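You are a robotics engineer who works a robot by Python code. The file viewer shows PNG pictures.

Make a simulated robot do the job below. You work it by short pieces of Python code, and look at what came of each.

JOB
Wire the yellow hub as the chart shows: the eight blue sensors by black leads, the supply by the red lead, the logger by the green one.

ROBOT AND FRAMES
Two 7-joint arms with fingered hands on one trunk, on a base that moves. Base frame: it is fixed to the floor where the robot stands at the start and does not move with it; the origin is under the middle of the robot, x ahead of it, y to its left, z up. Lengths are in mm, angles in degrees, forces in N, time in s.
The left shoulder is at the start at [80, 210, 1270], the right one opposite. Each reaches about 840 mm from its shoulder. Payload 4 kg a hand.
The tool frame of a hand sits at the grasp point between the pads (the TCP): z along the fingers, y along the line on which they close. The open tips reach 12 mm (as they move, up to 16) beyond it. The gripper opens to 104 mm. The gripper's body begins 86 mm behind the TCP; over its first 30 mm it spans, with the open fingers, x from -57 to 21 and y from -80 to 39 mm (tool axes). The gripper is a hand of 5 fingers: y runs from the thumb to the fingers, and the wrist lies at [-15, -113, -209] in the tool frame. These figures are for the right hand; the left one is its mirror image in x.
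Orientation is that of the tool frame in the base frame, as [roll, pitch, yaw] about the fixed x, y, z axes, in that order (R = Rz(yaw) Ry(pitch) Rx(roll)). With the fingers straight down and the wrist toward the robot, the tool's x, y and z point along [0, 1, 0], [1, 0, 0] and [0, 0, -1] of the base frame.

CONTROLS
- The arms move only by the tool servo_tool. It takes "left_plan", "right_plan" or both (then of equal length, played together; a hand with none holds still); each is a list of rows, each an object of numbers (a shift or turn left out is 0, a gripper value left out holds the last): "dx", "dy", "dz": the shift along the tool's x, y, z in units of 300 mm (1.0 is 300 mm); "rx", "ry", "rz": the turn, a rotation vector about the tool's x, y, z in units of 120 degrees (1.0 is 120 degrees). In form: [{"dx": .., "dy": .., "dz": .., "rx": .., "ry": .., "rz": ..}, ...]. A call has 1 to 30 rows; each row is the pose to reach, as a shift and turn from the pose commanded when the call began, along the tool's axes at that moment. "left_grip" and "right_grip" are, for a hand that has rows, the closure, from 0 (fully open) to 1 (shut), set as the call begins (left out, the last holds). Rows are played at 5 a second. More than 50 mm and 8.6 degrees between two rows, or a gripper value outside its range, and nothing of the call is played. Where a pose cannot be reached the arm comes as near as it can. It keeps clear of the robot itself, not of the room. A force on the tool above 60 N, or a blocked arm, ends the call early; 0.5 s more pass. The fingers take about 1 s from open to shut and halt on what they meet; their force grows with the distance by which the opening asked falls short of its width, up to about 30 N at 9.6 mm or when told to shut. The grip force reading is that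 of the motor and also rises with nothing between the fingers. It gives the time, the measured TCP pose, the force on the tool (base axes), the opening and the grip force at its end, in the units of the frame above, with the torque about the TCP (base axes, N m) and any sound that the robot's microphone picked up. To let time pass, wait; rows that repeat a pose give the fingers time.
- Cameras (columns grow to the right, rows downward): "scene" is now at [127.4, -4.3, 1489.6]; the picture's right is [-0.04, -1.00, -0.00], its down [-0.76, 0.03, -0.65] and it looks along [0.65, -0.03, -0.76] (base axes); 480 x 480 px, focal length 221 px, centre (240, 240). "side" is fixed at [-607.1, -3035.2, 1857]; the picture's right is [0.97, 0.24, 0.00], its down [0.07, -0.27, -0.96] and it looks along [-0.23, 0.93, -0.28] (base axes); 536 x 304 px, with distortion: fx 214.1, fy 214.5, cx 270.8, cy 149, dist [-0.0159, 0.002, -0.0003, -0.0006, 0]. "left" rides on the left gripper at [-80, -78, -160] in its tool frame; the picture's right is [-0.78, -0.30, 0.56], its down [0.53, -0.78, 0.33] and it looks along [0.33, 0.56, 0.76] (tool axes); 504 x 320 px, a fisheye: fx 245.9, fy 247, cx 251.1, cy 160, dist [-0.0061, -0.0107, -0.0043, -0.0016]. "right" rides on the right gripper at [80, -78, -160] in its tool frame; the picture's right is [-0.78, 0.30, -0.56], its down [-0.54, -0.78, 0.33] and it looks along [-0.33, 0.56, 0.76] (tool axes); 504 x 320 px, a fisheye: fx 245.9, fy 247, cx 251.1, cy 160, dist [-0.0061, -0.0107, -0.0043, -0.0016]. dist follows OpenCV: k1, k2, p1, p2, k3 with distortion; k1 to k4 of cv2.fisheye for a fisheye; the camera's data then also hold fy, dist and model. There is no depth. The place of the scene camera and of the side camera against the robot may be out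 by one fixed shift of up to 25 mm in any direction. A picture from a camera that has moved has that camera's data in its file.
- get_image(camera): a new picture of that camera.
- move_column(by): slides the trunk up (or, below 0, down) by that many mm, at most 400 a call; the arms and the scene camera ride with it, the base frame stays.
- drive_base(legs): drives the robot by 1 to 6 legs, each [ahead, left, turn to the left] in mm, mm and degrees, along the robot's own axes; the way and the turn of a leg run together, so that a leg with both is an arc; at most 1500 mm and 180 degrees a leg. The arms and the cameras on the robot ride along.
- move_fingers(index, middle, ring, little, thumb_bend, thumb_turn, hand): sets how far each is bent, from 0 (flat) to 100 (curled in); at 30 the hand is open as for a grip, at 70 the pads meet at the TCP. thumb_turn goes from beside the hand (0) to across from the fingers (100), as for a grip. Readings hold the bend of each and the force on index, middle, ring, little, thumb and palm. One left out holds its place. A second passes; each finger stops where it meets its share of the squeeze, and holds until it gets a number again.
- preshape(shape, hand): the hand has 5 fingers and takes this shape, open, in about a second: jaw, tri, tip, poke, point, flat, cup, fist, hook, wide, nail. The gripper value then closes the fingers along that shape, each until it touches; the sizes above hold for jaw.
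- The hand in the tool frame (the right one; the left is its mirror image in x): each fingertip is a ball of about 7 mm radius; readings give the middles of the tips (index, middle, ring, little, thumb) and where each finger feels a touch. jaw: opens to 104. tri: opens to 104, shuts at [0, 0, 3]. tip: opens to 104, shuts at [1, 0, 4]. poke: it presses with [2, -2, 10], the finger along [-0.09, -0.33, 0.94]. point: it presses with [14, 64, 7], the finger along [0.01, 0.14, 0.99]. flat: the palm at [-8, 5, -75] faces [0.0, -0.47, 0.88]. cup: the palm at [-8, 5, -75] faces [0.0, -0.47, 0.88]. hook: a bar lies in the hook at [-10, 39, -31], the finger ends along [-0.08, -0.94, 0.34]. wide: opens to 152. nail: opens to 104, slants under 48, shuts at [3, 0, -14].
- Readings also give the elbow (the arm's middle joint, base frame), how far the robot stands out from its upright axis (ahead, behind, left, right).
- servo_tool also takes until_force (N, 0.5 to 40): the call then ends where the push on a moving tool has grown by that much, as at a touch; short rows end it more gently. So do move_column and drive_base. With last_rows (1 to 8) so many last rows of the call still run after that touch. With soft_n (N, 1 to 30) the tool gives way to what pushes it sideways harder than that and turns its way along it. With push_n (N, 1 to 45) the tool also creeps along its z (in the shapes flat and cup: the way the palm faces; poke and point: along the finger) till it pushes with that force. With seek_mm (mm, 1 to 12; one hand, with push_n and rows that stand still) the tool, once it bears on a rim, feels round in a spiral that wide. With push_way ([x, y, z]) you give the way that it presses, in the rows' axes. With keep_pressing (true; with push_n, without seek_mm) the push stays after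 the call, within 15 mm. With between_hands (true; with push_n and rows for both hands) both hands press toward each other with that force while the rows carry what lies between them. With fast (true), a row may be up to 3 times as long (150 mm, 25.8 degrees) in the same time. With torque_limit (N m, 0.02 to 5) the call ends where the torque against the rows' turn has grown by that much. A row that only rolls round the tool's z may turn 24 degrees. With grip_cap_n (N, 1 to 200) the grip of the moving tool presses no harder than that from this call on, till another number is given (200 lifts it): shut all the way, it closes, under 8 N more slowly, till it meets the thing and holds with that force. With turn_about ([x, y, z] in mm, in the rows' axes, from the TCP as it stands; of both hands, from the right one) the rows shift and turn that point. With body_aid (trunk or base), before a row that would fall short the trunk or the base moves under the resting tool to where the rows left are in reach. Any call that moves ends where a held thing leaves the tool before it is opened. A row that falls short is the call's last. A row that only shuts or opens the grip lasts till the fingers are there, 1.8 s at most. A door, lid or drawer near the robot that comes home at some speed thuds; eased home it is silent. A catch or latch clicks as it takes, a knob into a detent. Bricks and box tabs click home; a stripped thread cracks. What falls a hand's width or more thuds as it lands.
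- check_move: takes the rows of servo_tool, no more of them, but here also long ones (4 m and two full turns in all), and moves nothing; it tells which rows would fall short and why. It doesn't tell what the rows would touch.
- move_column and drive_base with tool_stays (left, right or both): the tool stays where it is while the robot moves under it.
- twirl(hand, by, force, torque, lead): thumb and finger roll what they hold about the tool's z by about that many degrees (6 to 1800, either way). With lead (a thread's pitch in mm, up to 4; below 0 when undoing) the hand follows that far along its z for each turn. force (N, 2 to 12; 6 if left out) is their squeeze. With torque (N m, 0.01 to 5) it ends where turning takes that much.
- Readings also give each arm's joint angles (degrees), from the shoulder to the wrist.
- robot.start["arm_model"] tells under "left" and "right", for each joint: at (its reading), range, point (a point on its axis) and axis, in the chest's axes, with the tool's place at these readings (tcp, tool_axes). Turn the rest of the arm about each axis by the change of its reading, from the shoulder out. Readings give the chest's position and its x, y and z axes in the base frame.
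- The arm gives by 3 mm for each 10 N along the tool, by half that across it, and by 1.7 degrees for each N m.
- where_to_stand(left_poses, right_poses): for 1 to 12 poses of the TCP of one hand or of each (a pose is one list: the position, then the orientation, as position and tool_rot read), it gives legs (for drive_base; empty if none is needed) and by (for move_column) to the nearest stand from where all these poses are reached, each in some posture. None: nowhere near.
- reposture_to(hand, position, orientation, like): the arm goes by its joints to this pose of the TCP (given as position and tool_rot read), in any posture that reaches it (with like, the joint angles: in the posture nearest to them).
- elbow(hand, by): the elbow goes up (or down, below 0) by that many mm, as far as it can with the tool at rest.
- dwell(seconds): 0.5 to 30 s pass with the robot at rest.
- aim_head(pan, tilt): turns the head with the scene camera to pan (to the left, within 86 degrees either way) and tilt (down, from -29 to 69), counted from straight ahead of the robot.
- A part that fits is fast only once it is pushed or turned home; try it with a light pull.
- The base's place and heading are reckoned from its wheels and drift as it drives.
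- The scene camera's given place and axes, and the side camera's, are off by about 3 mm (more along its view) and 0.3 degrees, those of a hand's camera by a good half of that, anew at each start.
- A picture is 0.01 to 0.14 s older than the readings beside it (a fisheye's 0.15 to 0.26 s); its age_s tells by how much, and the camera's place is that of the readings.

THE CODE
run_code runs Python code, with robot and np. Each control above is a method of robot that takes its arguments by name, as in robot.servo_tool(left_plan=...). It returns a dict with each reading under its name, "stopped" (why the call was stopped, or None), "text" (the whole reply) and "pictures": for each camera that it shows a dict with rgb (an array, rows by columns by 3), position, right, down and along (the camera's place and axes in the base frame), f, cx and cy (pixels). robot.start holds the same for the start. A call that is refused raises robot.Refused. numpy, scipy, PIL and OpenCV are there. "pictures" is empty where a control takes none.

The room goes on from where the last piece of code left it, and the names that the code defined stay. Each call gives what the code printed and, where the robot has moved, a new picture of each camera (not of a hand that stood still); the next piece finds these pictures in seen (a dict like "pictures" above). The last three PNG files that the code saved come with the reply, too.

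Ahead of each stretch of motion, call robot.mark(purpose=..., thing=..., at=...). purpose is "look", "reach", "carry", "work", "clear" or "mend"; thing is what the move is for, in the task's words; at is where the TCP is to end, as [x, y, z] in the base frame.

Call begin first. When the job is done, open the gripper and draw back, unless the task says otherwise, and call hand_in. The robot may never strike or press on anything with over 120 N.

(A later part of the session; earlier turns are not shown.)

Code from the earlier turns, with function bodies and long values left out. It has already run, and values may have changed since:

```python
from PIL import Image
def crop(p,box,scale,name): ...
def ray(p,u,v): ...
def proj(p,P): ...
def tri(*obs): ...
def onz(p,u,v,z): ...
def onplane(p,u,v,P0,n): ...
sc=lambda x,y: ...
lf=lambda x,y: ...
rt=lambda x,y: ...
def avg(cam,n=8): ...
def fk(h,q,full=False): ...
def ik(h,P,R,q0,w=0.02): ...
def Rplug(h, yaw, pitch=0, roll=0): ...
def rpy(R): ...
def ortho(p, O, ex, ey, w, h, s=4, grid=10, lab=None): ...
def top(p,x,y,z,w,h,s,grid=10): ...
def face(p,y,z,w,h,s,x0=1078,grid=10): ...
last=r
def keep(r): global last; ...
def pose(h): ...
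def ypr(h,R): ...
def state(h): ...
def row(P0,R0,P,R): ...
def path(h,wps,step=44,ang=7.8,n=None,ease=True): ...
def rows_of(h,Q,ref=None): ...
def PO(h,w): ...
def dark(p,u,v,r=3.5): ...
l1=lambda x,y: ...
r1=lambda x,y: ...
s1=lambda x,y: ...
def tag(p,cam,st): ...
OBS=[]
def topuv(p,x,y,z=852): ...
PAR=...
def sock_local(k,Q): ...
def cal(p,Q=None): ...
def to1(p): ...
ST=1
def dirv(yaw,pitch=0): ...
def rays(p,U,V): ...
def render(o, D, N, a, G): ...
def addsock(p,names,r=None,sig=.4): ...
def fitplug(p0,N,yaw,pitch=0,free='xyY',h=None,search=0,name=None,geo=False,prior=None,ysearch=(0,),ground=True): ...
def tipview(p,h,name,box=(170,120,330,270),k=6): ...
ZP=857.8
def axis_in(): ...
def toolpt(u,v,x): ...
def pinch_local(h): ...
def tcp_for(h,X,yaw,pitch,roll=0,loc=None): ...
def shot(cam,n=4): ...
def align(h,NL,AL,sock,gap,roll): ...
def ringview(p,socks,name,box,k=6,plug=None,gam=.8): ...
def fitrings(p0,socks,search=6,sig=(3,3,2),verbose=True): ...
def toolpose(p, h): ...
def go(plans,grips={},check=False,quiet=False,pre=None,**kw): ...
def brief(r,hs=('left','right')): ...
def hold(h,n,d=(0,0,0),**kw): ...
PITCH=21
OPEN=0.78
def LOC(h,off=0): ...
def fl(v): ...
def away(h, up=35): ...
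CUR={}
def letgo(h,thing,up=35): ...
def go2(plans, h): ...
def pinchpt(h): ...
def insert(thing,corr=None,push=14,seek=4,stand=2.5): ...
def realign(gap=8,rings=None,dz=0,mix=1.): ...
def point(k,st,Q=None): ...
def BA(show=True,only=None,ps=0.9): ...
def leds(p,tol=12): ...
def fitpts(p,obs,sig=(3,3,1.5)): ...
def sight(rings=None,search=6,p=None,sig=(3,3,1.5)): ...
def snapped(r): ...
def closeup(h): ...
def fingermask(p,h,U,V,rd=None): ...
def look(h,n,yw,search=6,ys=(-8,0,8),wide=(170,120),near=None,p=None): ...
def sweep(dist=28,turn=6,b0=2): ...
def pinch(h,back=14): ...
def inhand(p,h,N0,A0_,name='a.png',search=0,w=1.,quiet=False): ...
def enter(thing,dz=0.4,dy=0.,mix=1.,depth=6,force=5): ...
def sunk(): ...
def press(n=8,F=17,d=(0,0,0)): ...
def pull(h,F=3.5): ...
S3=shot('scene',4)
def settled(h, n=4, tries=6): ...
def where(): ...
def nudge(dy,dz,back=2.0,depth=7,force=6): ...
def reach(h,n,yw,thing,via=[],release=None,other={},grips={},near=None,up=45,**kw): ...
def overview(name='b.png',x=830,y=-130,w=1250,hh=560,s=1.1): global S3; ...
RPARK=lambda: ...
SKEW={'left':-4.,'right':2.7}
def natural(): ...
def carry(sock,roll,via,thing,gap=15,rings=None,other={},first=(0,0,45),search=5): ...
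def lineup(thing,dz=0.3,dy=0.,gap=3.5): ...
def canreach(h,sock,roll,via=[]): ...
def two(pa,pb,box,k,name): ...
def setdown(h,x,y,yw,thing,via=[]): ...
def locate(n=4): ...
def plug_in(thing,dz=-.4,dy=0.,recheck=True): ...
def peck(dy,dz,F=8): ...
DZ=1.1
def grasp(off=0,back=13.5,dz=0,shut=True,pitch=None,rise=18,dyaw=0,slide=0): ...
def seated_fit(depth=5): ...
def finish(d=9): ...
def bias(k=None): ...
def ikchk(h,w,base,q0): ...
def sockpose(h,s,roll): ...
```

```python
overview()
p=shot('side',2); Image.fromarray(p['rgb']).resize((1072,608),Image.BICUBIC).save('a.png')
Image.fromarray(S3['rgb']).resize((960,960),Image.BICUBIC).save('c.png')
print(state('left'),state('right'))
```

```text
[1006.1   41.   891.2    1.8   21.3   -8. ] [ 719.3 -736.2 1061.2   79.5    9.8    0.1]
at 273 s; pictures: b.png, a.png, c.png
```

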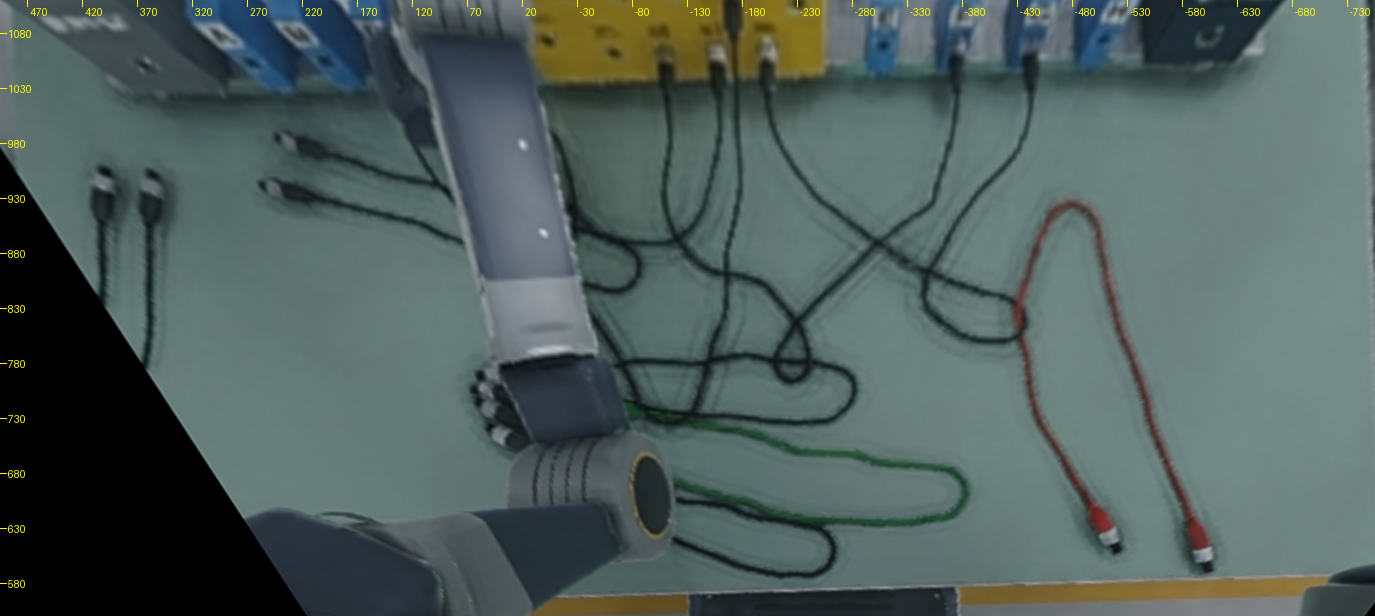

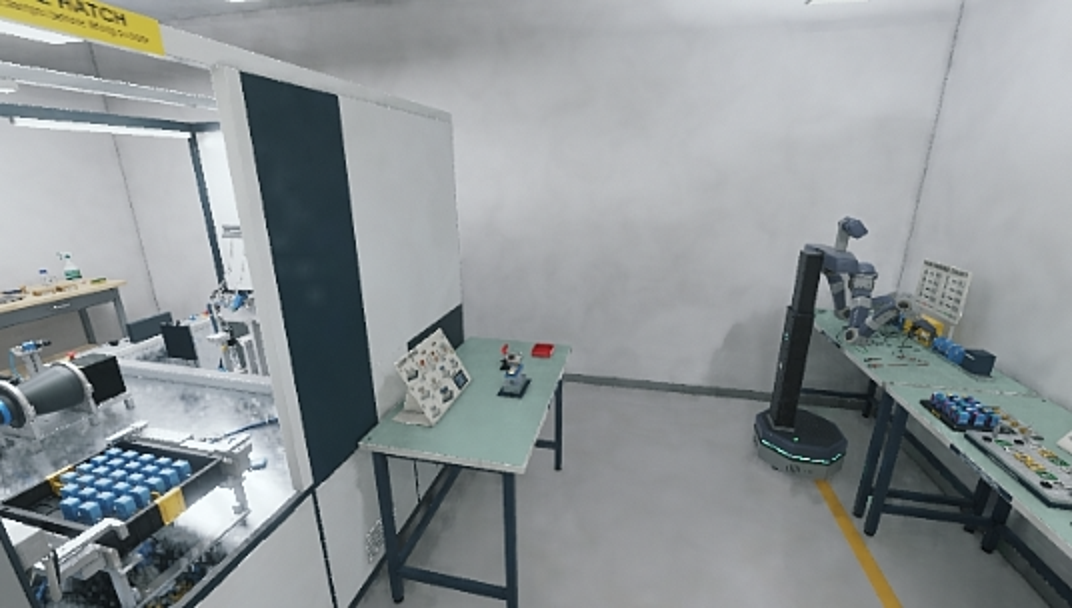

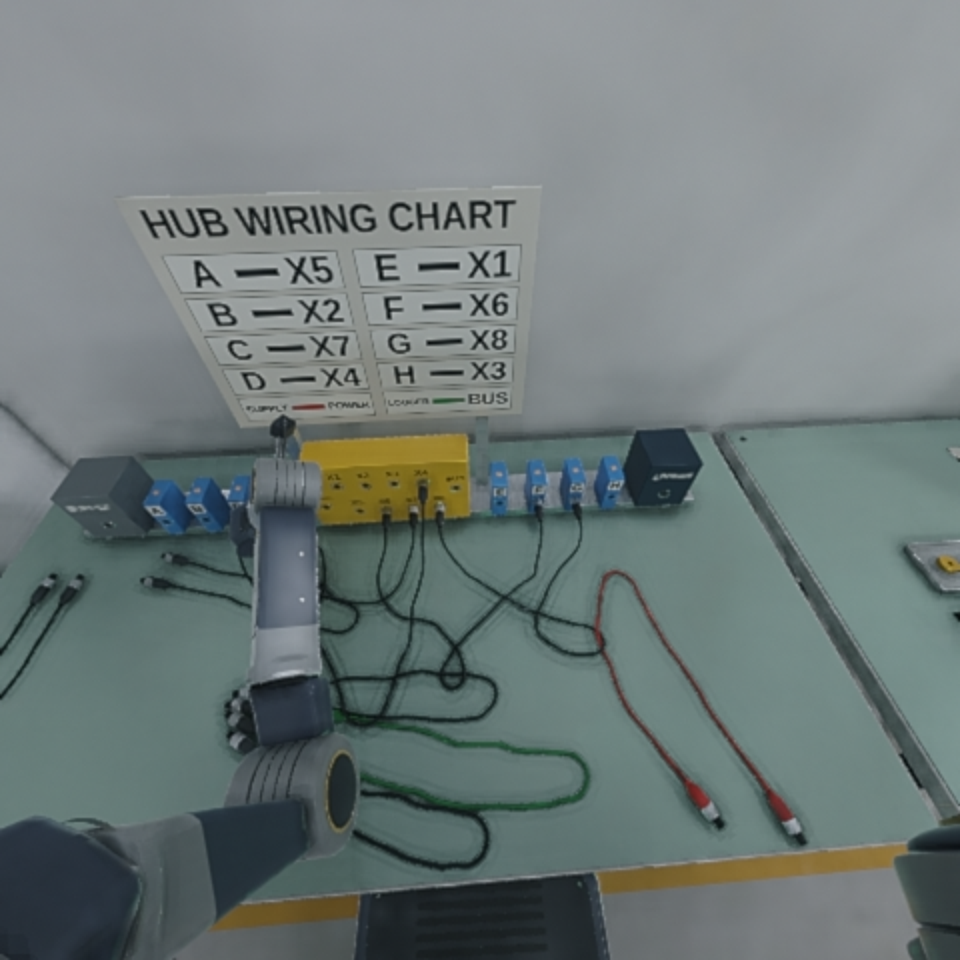

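```python
bx,by=last['robot x, y, heading'][:2]
plans={'left':[away('left'),(900,90,1010,-25,15,0),(bx+310,by+370,1060,-55,10,0)],'right':[(bx+380,by-250,1060,75,15,0)]}
print(go(plans,check=True))
for h in plans:
    q=last[h+'_joint angles']; print(ikchk(h,plans[h][-1],(bx,by),q))
```

```text
True
(array([  96,   27,  -49,  138,   36, -112,   22]), 0.0, 175)
(array([  65,   26,  -46,  135,   33, -109,   27]), 0.0, 192)
at 273 s; pictures: scene, side
```

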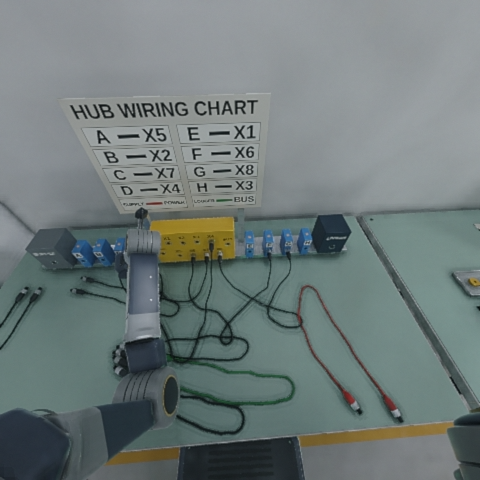

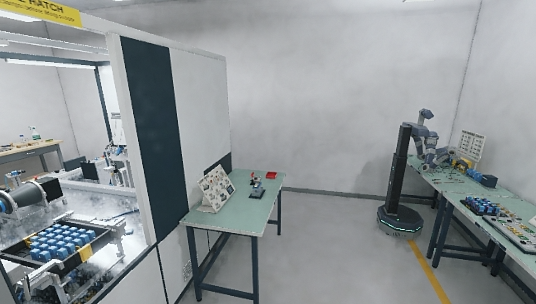

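```python
robot.mark(purpose='clear',thing='black lead in sensor D',at=fl(plans['left'][-1]))
r=go(plans,{'left':OPEN},pre=('left',[axis_in()*2.5]*2))
print(last['stands out'])
overview()
```

```text
L t 276.4 [ 763.7  122.6 1059.6  -54.9   10.1   -0.3] F [1.0, 0.5, 0.2] w 22.3 ff [0.0, 0.1, 0.0, 0.0, 0.0, 0.0] q [ -15   60   79  138  -33 -115  -58] elb [ 781 -125 1117]
R t 276.4 [ 836.  -497.6 1062.2   75.4   15.     0. ] F [0.0, -0.4, 0.4] w 24.0 ff [0.0, 0.1, 0.0, 0.0, 0.0, 0.0] q [  66   27  -47  136   34 -109   28] elb [ 570 -577  998]
[443.0, 270.0, 447.0, 395.0]
at 276 s; pictures: scene, right, left, side, b.png
```

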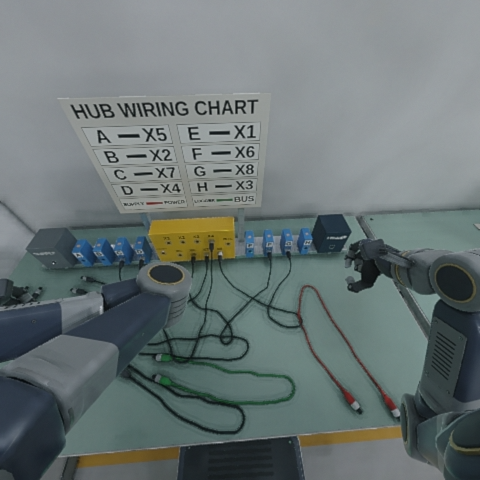

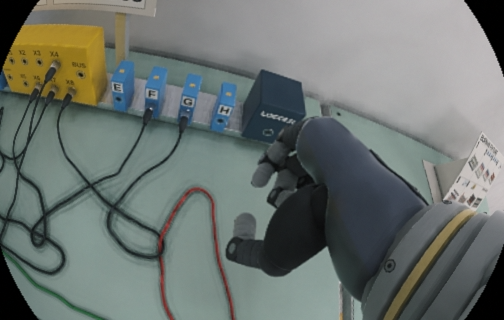

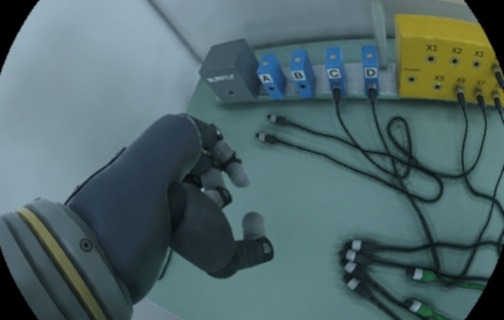

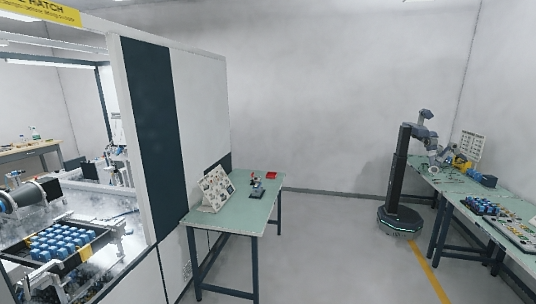

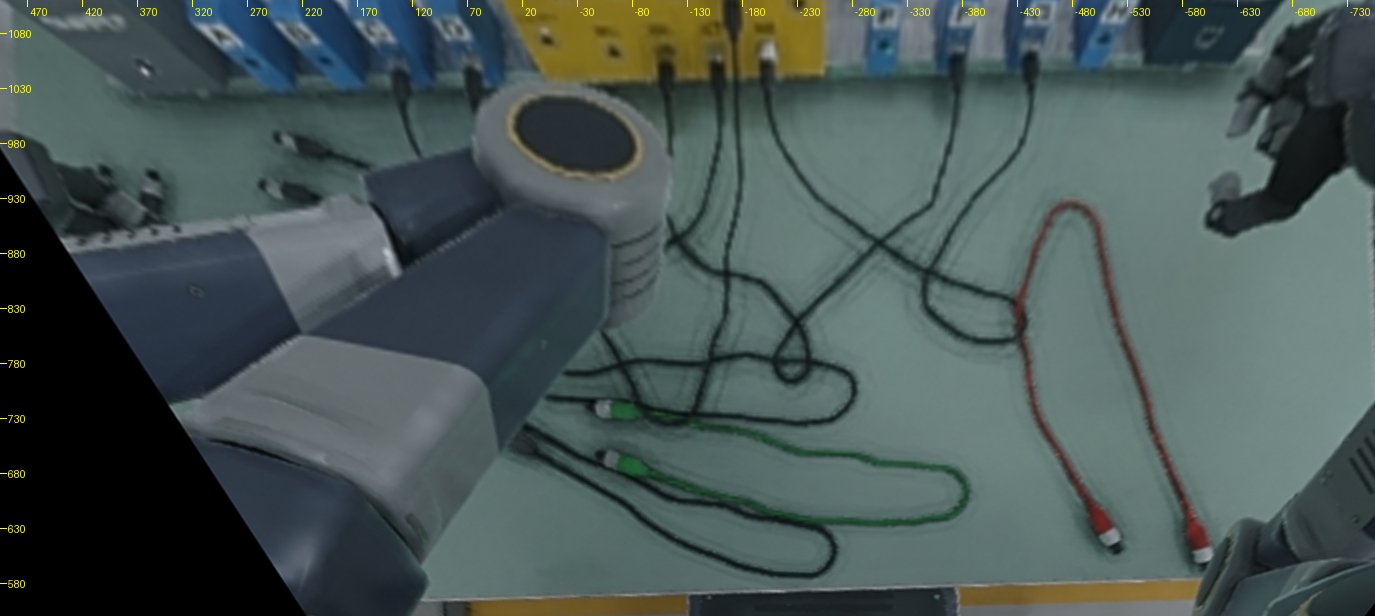

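```python
pL=shot('left',6); o=leds(pL); q=fitpts(pL,o) if len(o)>=2 else pL
top(cal(q),840,100,ZP,520,400,2.4,20).save('a.png')
top(cal(q),730,0,ZP,260,170,5,20).save('c.png')
print([j['range'] for j in robot.start['arm_model']['left']['joints']] if 'joints' in robot.start['arm_model']['left'] else robot.start['arm_model']['left'])
q0=np.array(last['left_joint angles']); w=state('left'); qt=np.array([96,27,-49,138,36,-112,22.])
for f in np.linspace(0,1,7):
    qq,e,d=ikchk('left',w,(bx,by),q0*(1-f)+qt*f); print(qq,e,np.round(fk('left',qq*1.,True)[2][3]+(bx,by,1270)))
```

```text
camera shift [2.8 0.1 1.5] ['lA', 'lB', 'lC', 'lD'] rms px 0.10
{'at': [-5.22, 43.29, -4.18, 93.15, -2.71, -99.68, 7.87], 'range': [[-107.0, 107.0], [-66.0, 124.0], [-147.0, 147.0], [2.0, 147.0], [-164.0, 164.0], [-115.0, 115.0], [-172.0, 172.0]], 'point': [[77.1, 210.3, 70.2], [77.2, 210.3, 0.2], [138.8, 204.7, -65.2], [268.3, 194.3, -231.4], [318.7, 182.8, -148.1], [456.7, 155.3, -0.4], [499.0, 155.3, -56.1]], 'axis': [[-0.0022, 0.0003, 1.0], [-0.091, -0.9959, 0.0001], [-0.6844, 0.0626, 0.7264], [-0.1434, -0.9884, -0.05], [-0.6762, 0.1348, -0.7243], [-0.1091, -0.9906, -0.0825], [-0.6045, 0.0003, 0.7966]], 'slides': [False, False, False, False, False, False, False], 'tcp': [570.8, 140.2, -209.2], 'tool_axes': [[0.0, 1.0, -0.0003], [1.0, 0.0, 0.0034], [0.0034, -0.0003, -1.0]]}
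[ -16   65   82  139  -37 -112  -63] 0.0 [ 790. -131. 1141.]
[ -16   65   82  139  -37 -112  -63] 0.0 [ 790. -131. 1141.]
[ -16   65   82  139  -37 -112  -63] 0.0 [ 790. -131. 1141.]
[  98   27  -50  139   37 -112   22] 0.0 [503.  84. 997.]
[  98   27  -50  139   37 -112   22] 0.0 [503.  84. 997.]
[  98   27  -50  139   37 -112   22] 0.0 [503.  84. 997.]
[  98   27  -50  139   37 -112   22] 0.0 [503.  84. 997.]
at 276 s; pictures: a.png, c.png
```

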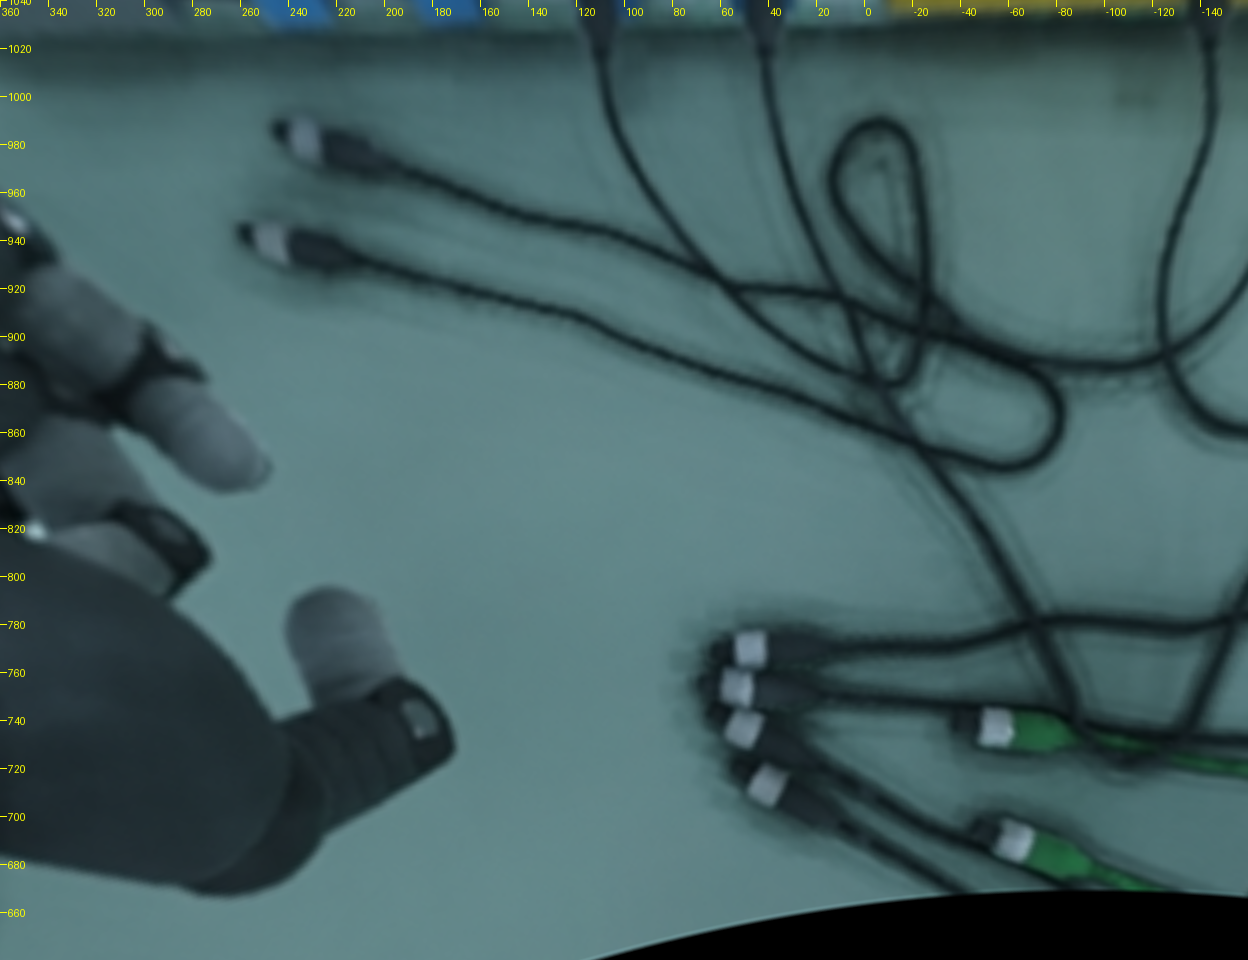

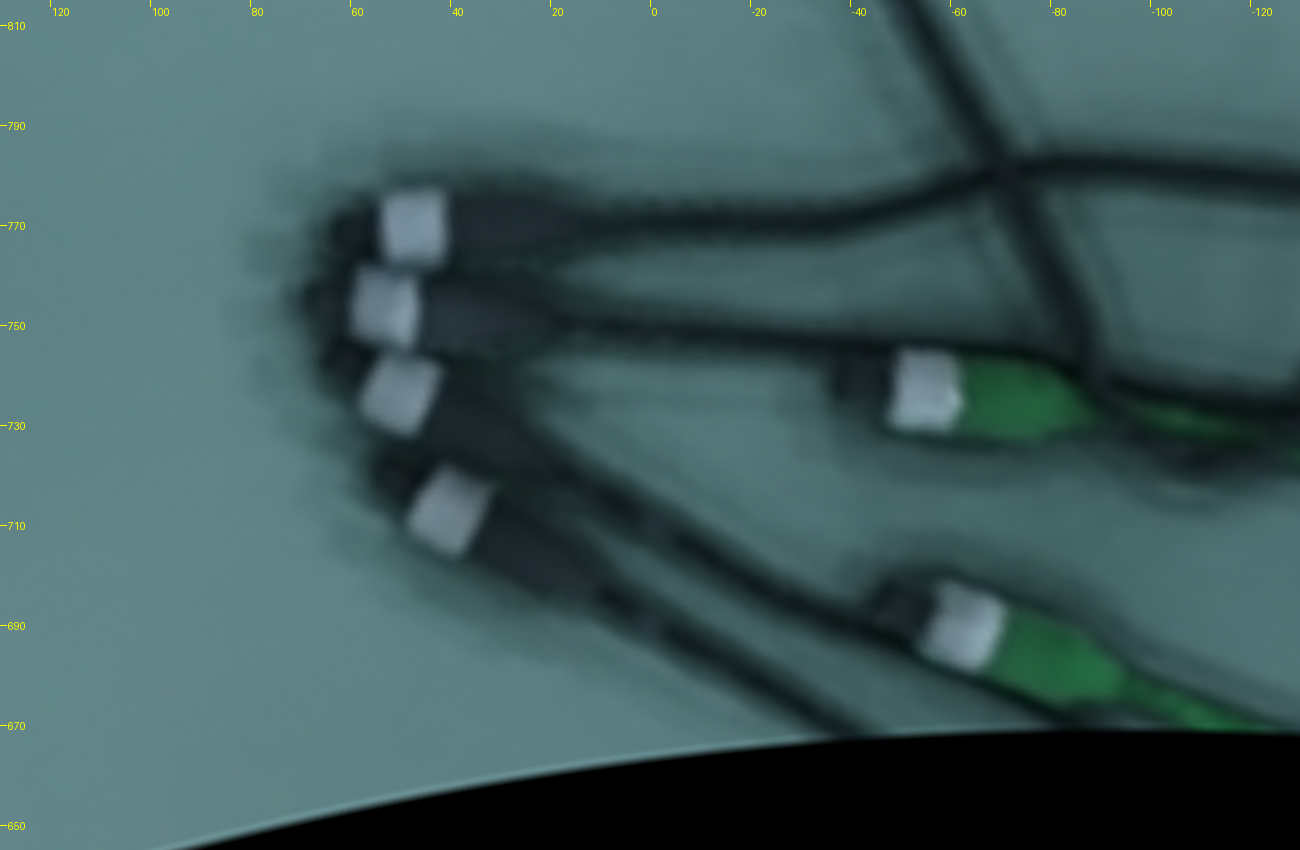

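```python
wp=np.array([bx+300,by+370,1060,-55,10,0]); qt,e,d=ikchk('left',wp,(bx,by),[96,27,-49,138,36,-112,22]); print(qt,e)
for f in np.linspace(0,1,7):
    P,R,pts,_=fk('left',q0*(1-f)+qt*f,True); o=np.array([bx,by,1270]); print(np.round(P+o),'elb',np.round(pts[3]+o),'wr',np.round(pts[5]+o))
for w in [(330,340,1060,-30,15,0),(340,330,1060,-40,15,0),(380,330,1060,-20,20,0),(320,350,1040,-30,15,0)]:
    w=np.array(w,float)+(bx,by,0,0,0,0); print(w,ikchk('left',w,(bx,by),qt),ikchk('left',w,(bx,by),[40,20,0,130,0,-100,0]))
```

```text
[ 100   27  -51  140   38 -112   21] 0.0
[ 766.  125. 1062.] elb [ 779. -121. 1117.] wr [ 644.  102. 1266.]
[ 768.  207. 1142.] elb [ 773.  -35. 1088.] wr [ 625.  109. 1306.]
[ 765.  240. 1201.] elb [ 737.   39. 1062.] wr [ 618.  103. 1330.]
[ 770.  241. 1215.] elb [ 680.   90. 1040.] wr [ 622.   97. 1334.]
[ 776.  222. 1181.] elb [ 613.  113. 1022.] wr [ 629.   95. 1321.]
[ 771.  183. 1120.] elb [ 549.  109. 1008.] wr [ 635.   97. 1296.]
[ 758.  120. 1061.] elb [498.  83. 997.] wr [ 635.   97. 1264.]
[ 787.2   92.6 1060.   -30.    15.     0. ] (array([  95,   47,  -79,  143,   26, -112,   79]), 0.0, 152) (array([ -27,   24,   57,  143,  -26, -112,   11]), 0.0, 152)
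[ 797.2   82.6 1060.   -40.    15.     0. ] (array([  90,   33,  -67,  142,   22, -112,   55]), 0.0, 157) (array([ -29,   30,   64,  142,  -22, -112,   -2]), 0.0, 157)
[ 837.2   82.6 1060.   -20.    20.     0. ] (array([  -1,   17,   15,  136,  -26, -112,   43]), 0.2, 189) (array([  -2,   17,   16,  136,  -26, -112,   43]), 0.1, 189)
[ 777.2  102.6 1040.   -30.    15.     0. ] (array([  93,   13,  -65,  143,    1, -111,   42]), 0.0, 151) (array([  34,    6,   -3,  143,   -7, -110,   30]), 0.0, 151)
at 276 s; pictures: none, as the robot has not moved
```

```python
robot.mark(purpose='clear',thing='left elbow out of the right arm\'s way',at=fl(wp[:3]))
r=keep(robot.reposture_to(hand='left',position=fl(wp[:3]),orientation=[float(v) for v in rpy(Rplug('left',*wp[3:]))],like=[float(v) for v in qt])); brief(r); print(last['stands out'],last['robot x, y, heading'])
```

```text
L t 277.8 [ 757.2  123.1 1059.4  -54.7   10.     0.1] F [-1.0, -0.3, 0.0] w 22.3 ff [0.0, 0.0, 0.0, 0.0, 0.0, 0.1] q [ -16   79   88  139  -46 -104  -76] elb [ 810 -134 1212]
R t 277.8 [ 836.5 -498.  1062.5   75.3   15.    -0.1] F [-0.4, 0.0, 1.0] w 24.0 ff [0.0, 0.1, 0.0, 0.0, 0.0, 0.0] q [  66   27  -47  136   34 -109   29] elb [ 569 -580  997]
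[443.0, 270.0, 447.0, 398.0] [456.9, -247.4, 0.4]
at 278 s; pictures: scene, left, side
```

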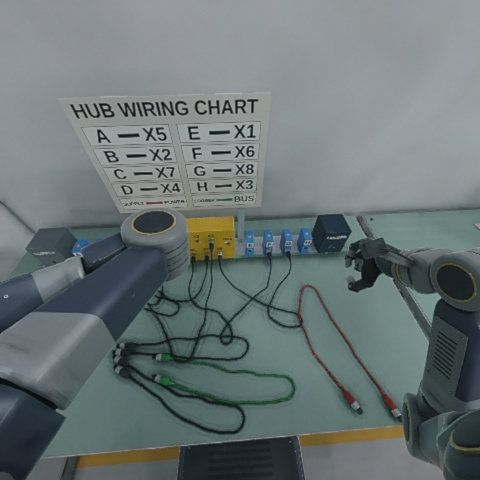

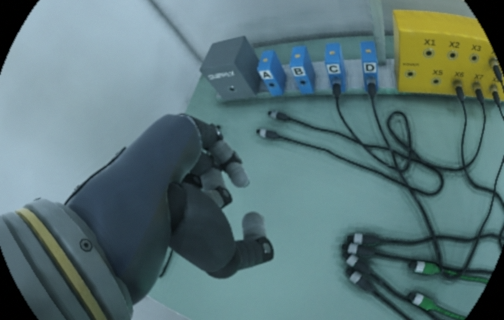

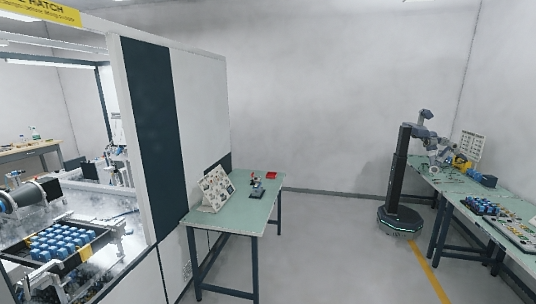

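```python
def spheres(h,q,base):
    P,R,pts,_=fk(h,np.array(q,float),True); o=np.array([base[0],base[1],1270]); s=1 if h=='right' else -1; S=[]
    for l,rad in [((0,0,-10),25),((-15,20,-50),45),((0,-35,-50),35),((-15,-30,-105),50),((80,-78,-160),35),((-15,-80,-160),50)]:
        S.append(np.r_[P+o+R@(np.array(l)*(s,1,1)),rad])
    for a,b in((pts[1],pts[3]),(pts[3],pts[5])):
        for f in np.linspace(0,1,6): S.append(np.r_[a+(b-a)*f+o,55])
    return np.array(S)
def gapS(A,B): return (np.linalg.norm(A[:,None,:3]-B[None,:,:3],axis=2)-A[:,None,3]-B[None,:,3]).min()
B2=(480,30); qr=np.array(last['right_joint angles'])
RW=[tcp_for('right',(978,225,858),70,21,loc=LOC('right')),tcp_for('right',(936,236,858),72,21,loc=LOC('right')),tcp_for('right',(978,225,960),60,21,loc=LOC('right')),sockpose('right','A',40)]
RS=[]
for w in RW:
    q,e,d=ikchk('right',w,B2,[40,40,-20,80,30,-90,0]); print(np.round(w),q,e,d); RS.append(spheres('right',q,B2))
RS=np.vstack(RS); res=[]
for x in(260,320,380):
  for y in(360,410):
    for z in(1060,1160,1260):
      for yw in(-30,0,25):
        for pt in(30,50,70):
            w=np.array([x+B2[0],y+B2[1],z,yw,pt,0.]); q,e,d=ikchk('left',w,B2,[30,10,0,120,0,-80,0]); S=spheres('left',q,B2)
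            if e<1 and d>200 and abs(q[5])<105 and abs(q[0])<85: res.append((round(gapS(S,RS)),(x,y,z,yw,pt),q.tolist(),d,round((S[:,1]+S[:,3]).max()),np.round(S[11,:3]).tolist()))
for r_ in sorted(res,reverse=True)[:15]: print(r_)
```

```text
[979. 227. 844.  70.  21.   0.] [-33  40 -39  53 -14 -67 100] 0.0 518
[937. 238. 844.  72.  21.   0.] [-35  37 -42  59 -15 -71 102] 0.0 501
[980. 227. 946.  60.  21.   0.] [-35  48 -38  61 -12 -88 102] 0.0 495
[1012.  236.  892.    5.   23.   40.] [-39  53 -20  42   3 -80 153] 0.0 545
(130, (260, 410, 1060, -30, 70), [67, -9, 33, 122, 80, -96, 11], 258, 525, [543.0, 178.0, 976.0])
(128, (260, 410, 1060, -30, 50), [63, -1, 33, 132, 62, -104, 13], 206, 525, [558.0, 216.0, 971.0])
(125, (320, 410, 1060, -30, 50), [54, 0, 24, 132, 50, -93, 21], 209, 527, [554.0, 221.0, 970.0])
(123, (320, 410, 1060, -30, 70), [60, -9, 24, 122, 73, -82, 15], 253, 528, [532.0, 180.0, 977.0])
(118, (320, 410, 1160, -30, 70), [57, 11, 32, 132, 68, -100, 38], 209, 528, [589.0, 269.0, 973.0])
(118, (260, 360, 1060, -30, 70), [70, -22, 29, 129, 84, -91, 8], 221, 477, [523.0, 116.0, 999.0])
(112, (380, 410, 1160, -30, 70), [48, 13, 25, 129, 56, -90, 41], 221, 532, [597.0, 272.0, 974.0])
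(107, (380, 410, 1060, -30, 70), [52, -6, 18, 120, 63, -71, 22], 263, 533, [532.0, 197.0, 974.0])
(102, (380, 410, 1060, -30, 50), [45, 4, 17, 128, 39, -85, 29], 228, 524, [563.0, 237.0, 970.0])
(90, (380, 410, 1060, -30, 30), [36, 16, 13, 130, 13, -102, 28], 218, 521, [612.0, 274.0, 977.0])
(80, (320, 360, 1060, -30, 70), [62, -21, 18, 130, 74, -76, 13], 216, 478, [504.0, 127.0, 997.0])
(75, (380, 410, 1060, 0, 70), [61, -27, -14, 133, 13, -35, 58], 202, 505, [479.0, 108.0, 1012.0])
(62, (380, 410, 1060, 0, 30), [22, 14, 4, 132, -23, -103, 61], 207, 507, [608.0, 259.0, 974.0])
(61, (380, 360, 1060, -30, 70), [52, -17, 11, 128, 61, -64, 22], 227, 478, [495.0, 154.0, 989.0])
(11, (380, 410, 1060, 25, 70), [24, -17, -17, 128, -64, -64, 134], 227, 477, [459.0, 202.0, 989.0])
at 278 s; pictures: none, as the robot has not moved
```

```python
wp=np.array([bx+375,by+380,1070,-30,55,0.]); qt,e,d=ikchk('left',wp,(bx,by),[48,-3,15,128,50,-80,25]); print(qt,e,d)
S=spheres('left',qt,(bx,by))+(23,277,0,0); print(gapS(S,RS),(S[:,1]+S[:,3]).max())
q0=np.array(last['left_joint angles'])
print([np.round(fk('left',q0*(1-f)+qt*f)[0]+(bx,by,1270)).tolist() for f in np.linspace(0,1,6)])
robot.mark(purpose='clear',thing='left elbow out of the right arm\'s way',at=fl(wp[:3]))
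r=keep(robot.reposture_to(hand='left',position=fl(wp[:3]),orientation=[float(v) for v in rpy(Rplug('left',*wp[3:]))],like=[float(v) for v in qt])); brief(r); print(last['stands out'],last['robot x, y, heading'])
```

```text
[ 48  -3  14 133  43 -81  31] 0.0 204
86.4733691192344 497.5566939986153
[[759.0, 125.0, 1062.0], [746.0, 238.0, 1120.0], [754.0, 283.0, 1171.0], [786.0, 272.0, 1170.0], [817.0, 219.0, 1121.0], [831.0, 134.0, 1072.0]]
Traceback (most recent call last):
  File "code103", line 6, in <module>
    r=keep(robot.reposture_to(hand='left',position=fl(wp[:3]),orientation=[float(v) for v in rpy(Rplug('left',*wp[3:]))],like=[float(v) for v in qt])); brief(r); print(last['stands out'],last['robot x, y, heading'])
           ~~~~~~~~~~~~~~~~~~^^^^^^^^^^^^^^^^^^^^^^^^^^^^^^^^^^^^^^^^^^^^^^^^^^^^^^^^^^^^^^^^^^^^^^^^^^^^^^^^^^^^^^^^^^^^^^^^^^^^^^^^^^^^^^^^^^^^^^^^
Refused: it found no way there; nothing moved
at 278 s; pictures: scene, side
```

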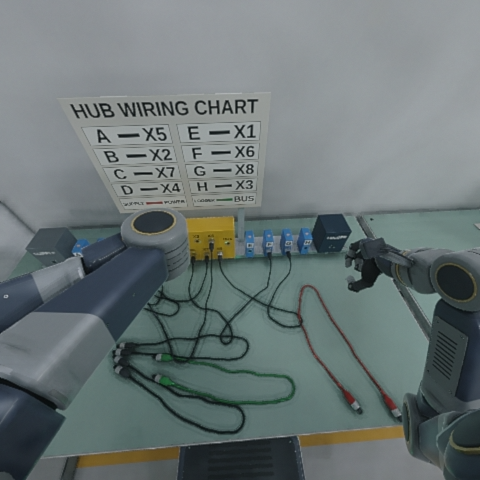

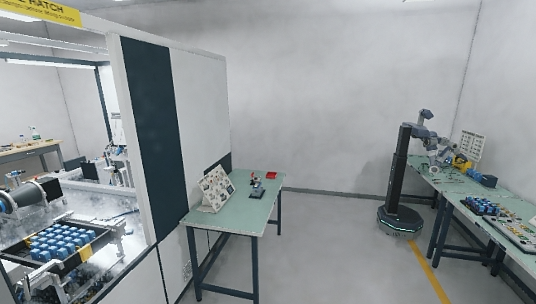

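```python
for w in [(375,380,1070,-30,55,0),(400,380,1070,-30,55,0),(420,370,1070,-25,50,0),(400,370,1060,-20,45,0)]:
    w=np.array(w,float)+(bx,by,0,0,0,0); Q=path('left',[w]); t=robot.check_move(left_plan=rows_of('left',Q)); print(w,len(Q),t['text'][:400]); print({k:v for k,v in t.items() if k not in('text','pictures')}.keys())
```

```text
[ 832.2  132.6 1070.   -30.    55.     0. ] 8 every row is in reach
left fingertips at the last pose, as now bent (base frame): [[833.0, 153.0, 1080.0], [792.0, 151.0, 1091.0], [777.0, 156.0, 1082.0], [766.0, 160.0, 1077.0], [813.0, 121.0, 1081.0]]
dict_keys(['stopped', 'every row is in reach', 'left fingertips at the last pose, as now bent (base frame)'])
[ 857.2  132.6 1070.   -30.    55.     0. ] 8 every row is in reach
left fingertips at the last pose, as now bent (base frame): [[858.0, 153.0, 1080.0], [817.0, 151.0, 1091.0], [802.0, 156.0, 1082.0], [791.0, 160.0, 1077.0], [838.0, 121.0, 1081.0]]
dict_keys(['stopped', 'every row is in reach', 'left fingertips at the last pose, as now bent (base frame)'])
[ 877.2  122.6 1070.   -25.    50.     0. ] 8 every row is in reach
left fingertips at the last pose, as now bent (base frame): [[877.0, 143.0, 1081.0], [837.0, 136.0, 1094.0], [822.0, 140.0, 1087.0], [809.0, 144.0, 1083.0], [860.0, 109.0, 1082.0]]
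dict_keys(['stopped', 'every row is in reach', 'left fingertips at the last pose, as now bent (base frame)'])
[ 857.2  122.6 1060.   -20.    45.     0. ] 8 every row is in reach
left fingertips at the last pose, as now bent (base frame): [[856.0, 142.0, 1072.0], [818.0, 132.0, 1088.0], [802.0, 135.0, 1082.0], [789.0, 137.0, 1079.0], [842.0, 107.0, 1072.0]]
dict_keys(['stopped', 'every row is in reach', 'left fingertips at the last pose, as now bent (base frame)'])
at 278 s; pictures: scene, side
```

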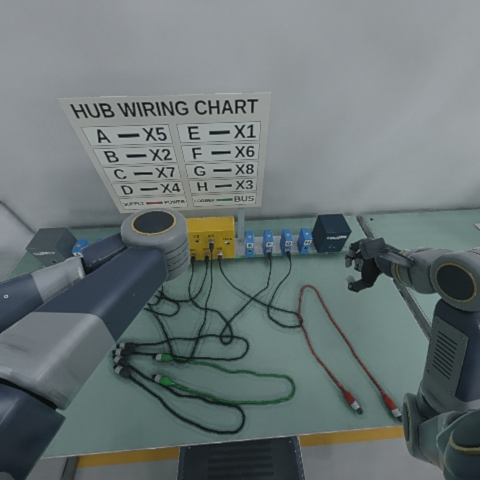

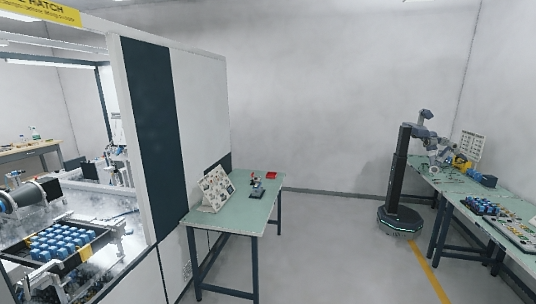

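```python
wp=np.array([bx+400,by+380,1070,-30,55,0.])
robot.mark(purpose='clear',thing='left elbow out of the right arm\'s way',at=fl(wp[:3]))
r=go({'left':[wp]})
if r['left_elbow'][2]>1030:
    r=keep(robot.elbow(hand='left',by=float(975-r['left_elbow'][2]))); brief(r,['left'])
print(last['stands out'])
```

```text
L t 280.1 [ 857.9  132.1 1071.3  -30.1   55.    -0.3] F [0.1, 1.2, -0.7] w 22.3 ff [0.0, 0.1, 0.0, 0.1, 0.0, 0.0] q [ -3  96 120 130 -21 -99 -59] elb [ 827  -70 1312]
L t 282.7 [ 855.6  132.8 1071.2  -30.2   54.9   -0.3] F [-0.1, 0.8, 0.6] w 22.3 ff [0.0, 0.1, 0.0, 0.0, 0.0, 0.1] q [-29  13  90 130  34 -87  24] elb [579 -90 979]
[442.0, 270.0, 460.0, 396.0]
at 283 s; pictures: scene, left, side
```

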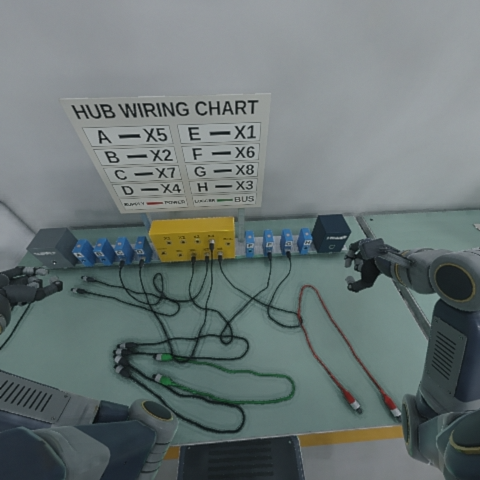

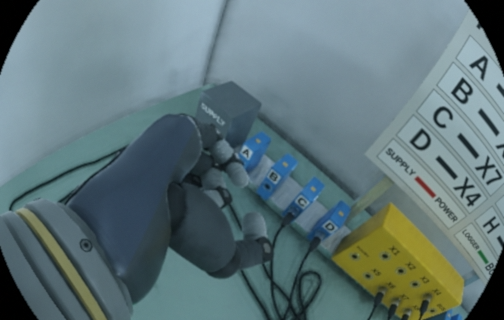

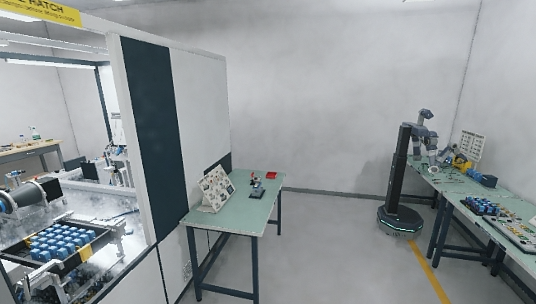

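```python
S=spheres('left',last['left_joint angles'],(480,28)); print(gapS(S,RS),(S[:,1]+S[:,3]).max())
robot.mark(purpose='reach',thing='black lead for sensor A',at=[940,240,858])
r=keep(robot.drive_base(legs=[[25,275,0]])); brief(r); print(last['robot x, y, heading'],last['stands out'])
ST=2; PAR['s2']=np.zeros(3)
overview(x=830,y=0,w=1250,hh=560)
pR=shot('right',6); pS=S3
print(leds(pR),leds(pS))
```

```text
74.09118455830816 496.2044126686576
L t 284.8 [ 879.3  403.3 1072.4  -30.1   54.8    0.1] F [-0.3, -0.3, 0.1] w 22.3 ff [0.1, 0.0, 0.0, 0.0, 0.1, 0.0] q [-29  13  91 130  34 -87  24] elb [606 182 979]
R t 284.8 [ 861.8 -225.6 1060.9   75.4   15.6    0.2] F [0.1, -0.3, 0.4] w 24.0 ff [0.1, 0.0, 0.0, 0.1, 0.1, 0.0] q [  67   27  -47  135   34 -109   28] elb [ 591 -308  998]
[480.4, 21.6, 0.2] [443.0, 270.0, 457.0, 398.0]
[('lC', np.float64(50.90331328406086), np.float64(75.34705568787729)), ('lD', np.float64(78.29735716998063), np.float64(79.1160619742098)), ('lE', np.float64(279.9926361587442), np.float64(122.19253570728736))] [('lA', np.float64(165.43911760472147), np.float64(248.79474543983332)), ('lB', np.float64(185.84062438566667), np.float64(247.57500096642642)), ('lC', np.float64(206.04086329813993), np.float64(246.55861638845806)), ('lD', np.float64(226.22875074074096), np.float64(245.54045412689757)), ('lE', np.float64(336.41041912675115), np.float64(239.21931739334755))]
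at 285 s; pictures: scene, right, left, side, b.png
```

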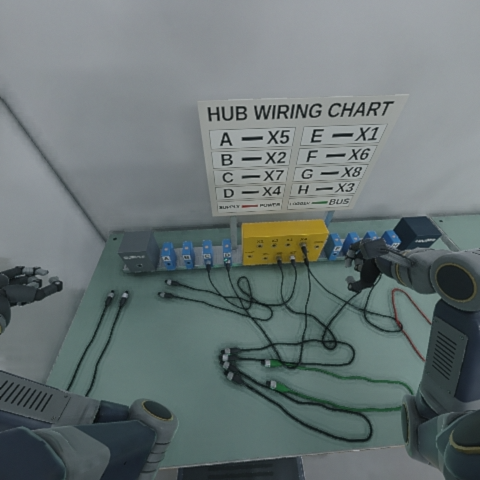

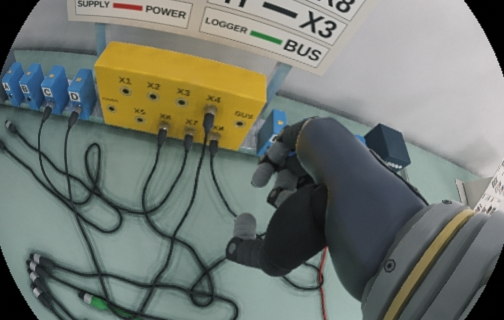

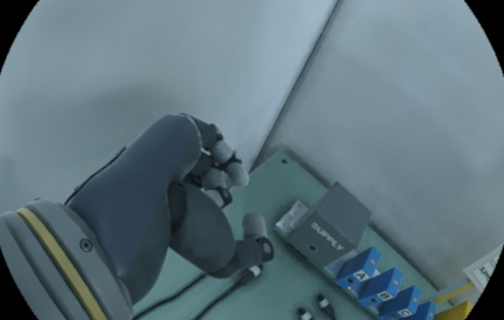

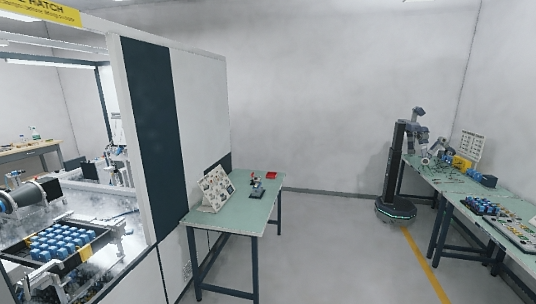

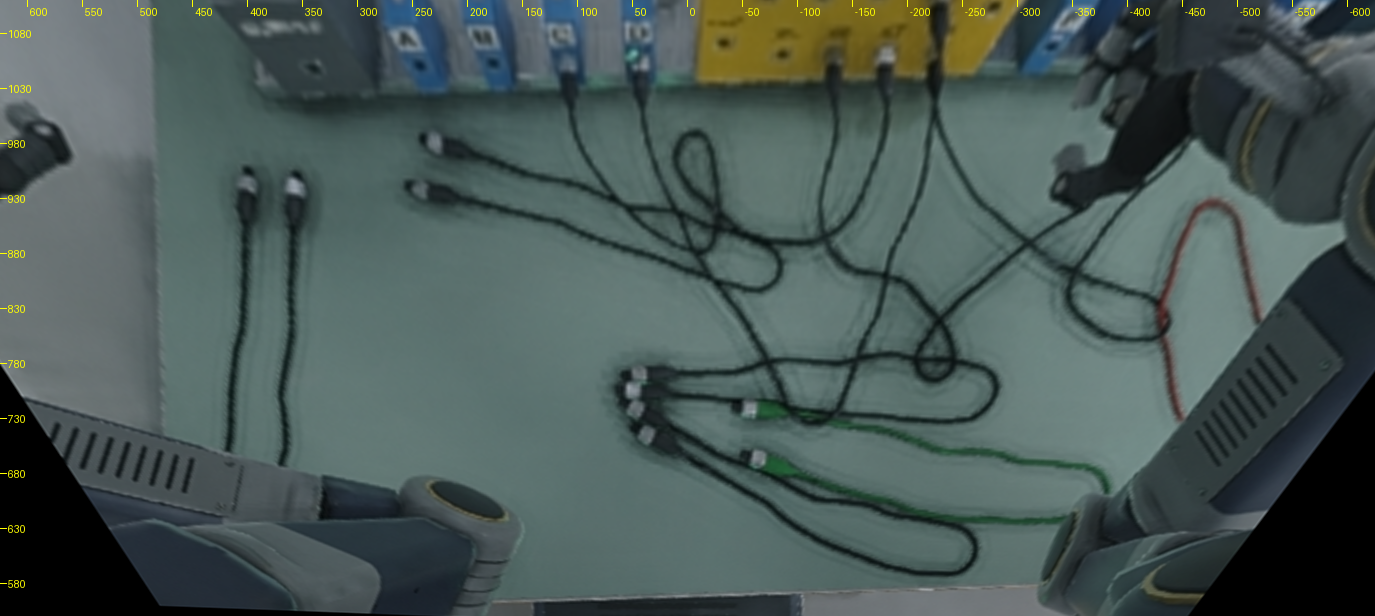

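```python
pLl=shot('left',6)
for p in (pS,pR,pLl):
    for o in leds(p): OBS.append((p,o[0],o[1],o[2],.4))
addsock(pR,['X1','X2','X3','X5','POWER','BUS']); addsock(pS,['X1','X2','X3','X5','POWER','BUS','A','B'])
BA(only=['s2'])
crop(pS,(110,215,350,300),5,'a.png')
for n,y in (((940,245),72),((981,232),70),((940,402),0),((938,358),0)):
    print(fitplug(pS,(*n,ZP),y,search=6))
```

```text
X1 [122.3  90. ] -> [3.  0.8]; X2 [149.4  95.1] -> [3.3 1. ]; X3 [177.7 100.9] -> [3.5 1.1]; X5 [136.9 118.6] -> [2.6 0.9]; POWER [108.4 107.5] -> [2.7 0.8]; BUS [236.1 122.1] -> [3.1 1.2]; 
X1 [259.1 245.9] -> [ 0.2 -0.2]; X2 [273.3 245.2] -> [ 0.2 -0. ]; X3 [287.5 244.4] -> [ 0.1 -0.1]; X5 [264.5 258. ] -> [0.3 0. ]; POWER [248.9 256.1] -> [ 0.2 -0.1]; BUS [316.6 246.5] -> [ 0.1 -0.2]; A [167.9 263.3] -> [0.4 0.2]; B [187.7 262.2] -> [0.3 0.2]; 
s2 [-0.19, -4.3, 0.06] +- [0.71, 0.82, 0.1]
[('l', 16, [-0.1, -0.0, 0.4], 0.18), ('s', 24, [-0.1, -0.4, -0.0], 0.22), ('r', 11, [-2.1, -0.1, -0.7], 0.37), ('l', 9, [-0.7, -0.4, -1.2], 0.26), ('r', 7, [0.5, 0.0, 0.6], 0.34), ('s', 20, [0.1, 0.4, -0.1], 0.17), ('r', 12, [0.4, 0.9, -0.1], 0.08), ('r', 10, [-0.6, 0.1, 0.1], 0.08), ('r', 8, [0.3, 0.1, 0.1], 0.07), ('r', 8, [-0.2, -0.6, 0.5], 0.11), ('r', 11, [1.2, 0.3, -0.0], 0.07), ('l', 7, [0.2, 0.4, 0.8], 0.08), ('r', 4, [0.4, -1.1, -0.1], 0.14), ('l', 4, [0.2, 0.4, -0.3], 0.59), ('l', 6, [0.5, -1.2, 0.7], 0.14), ('l', 2, [0.3, 0.2, -0.7], 0.17), ('l', 3, [-0.9, 0.5, 0.2], 0.16), ('l', 3, [-0.1, 0.2, -1.1], 0.2), ('s', 13, [-0.3, -3.2, 0.1], 0.16), ('r', 9, [0.2, 0.7, 0.1], 0.15), ('l', 3, [0.1, 1.0, -0.9], 0.2)]
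(array([937.1, 240. , 857.8]), 76.87642960053294, 0.0)
(array([979.2, 226.5, 857.8]), 72.40003998632898, 0.0)
(array([939.9, 399.3, 857.8]), -3.361053163274259, 0.0)
(array([936.5, 355.4, 857.8]), -5.384837959990728, 0.0)
at 285 s; pictures: a.png
```

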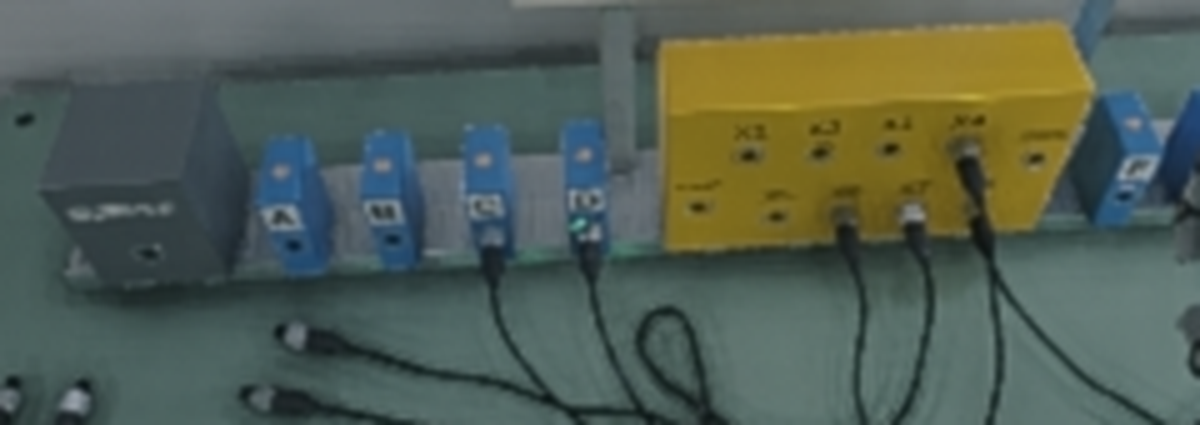

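```python
reach('right',(937.1,240),76,'black lead for sensor A',via=[(885,90,1010,76,19,0)],near=14)
```

```text
R t 288.4 [933.  222.4 886.6  75.7  20.5   0.1] F [-0.2, 0.1, -0.2] w 24.0 ff [0.1, 0.0, 0.0, 0.0, 0.1, 0.0] q [-22  43 -61  71  -2 -78 102] elb [ 748 -129 1043]
plug (array([936.9, 240.7, 857.8]), 76.37313250606681, 0.0)
at 288 s; pictures: scene, right, left, side, a.png
```

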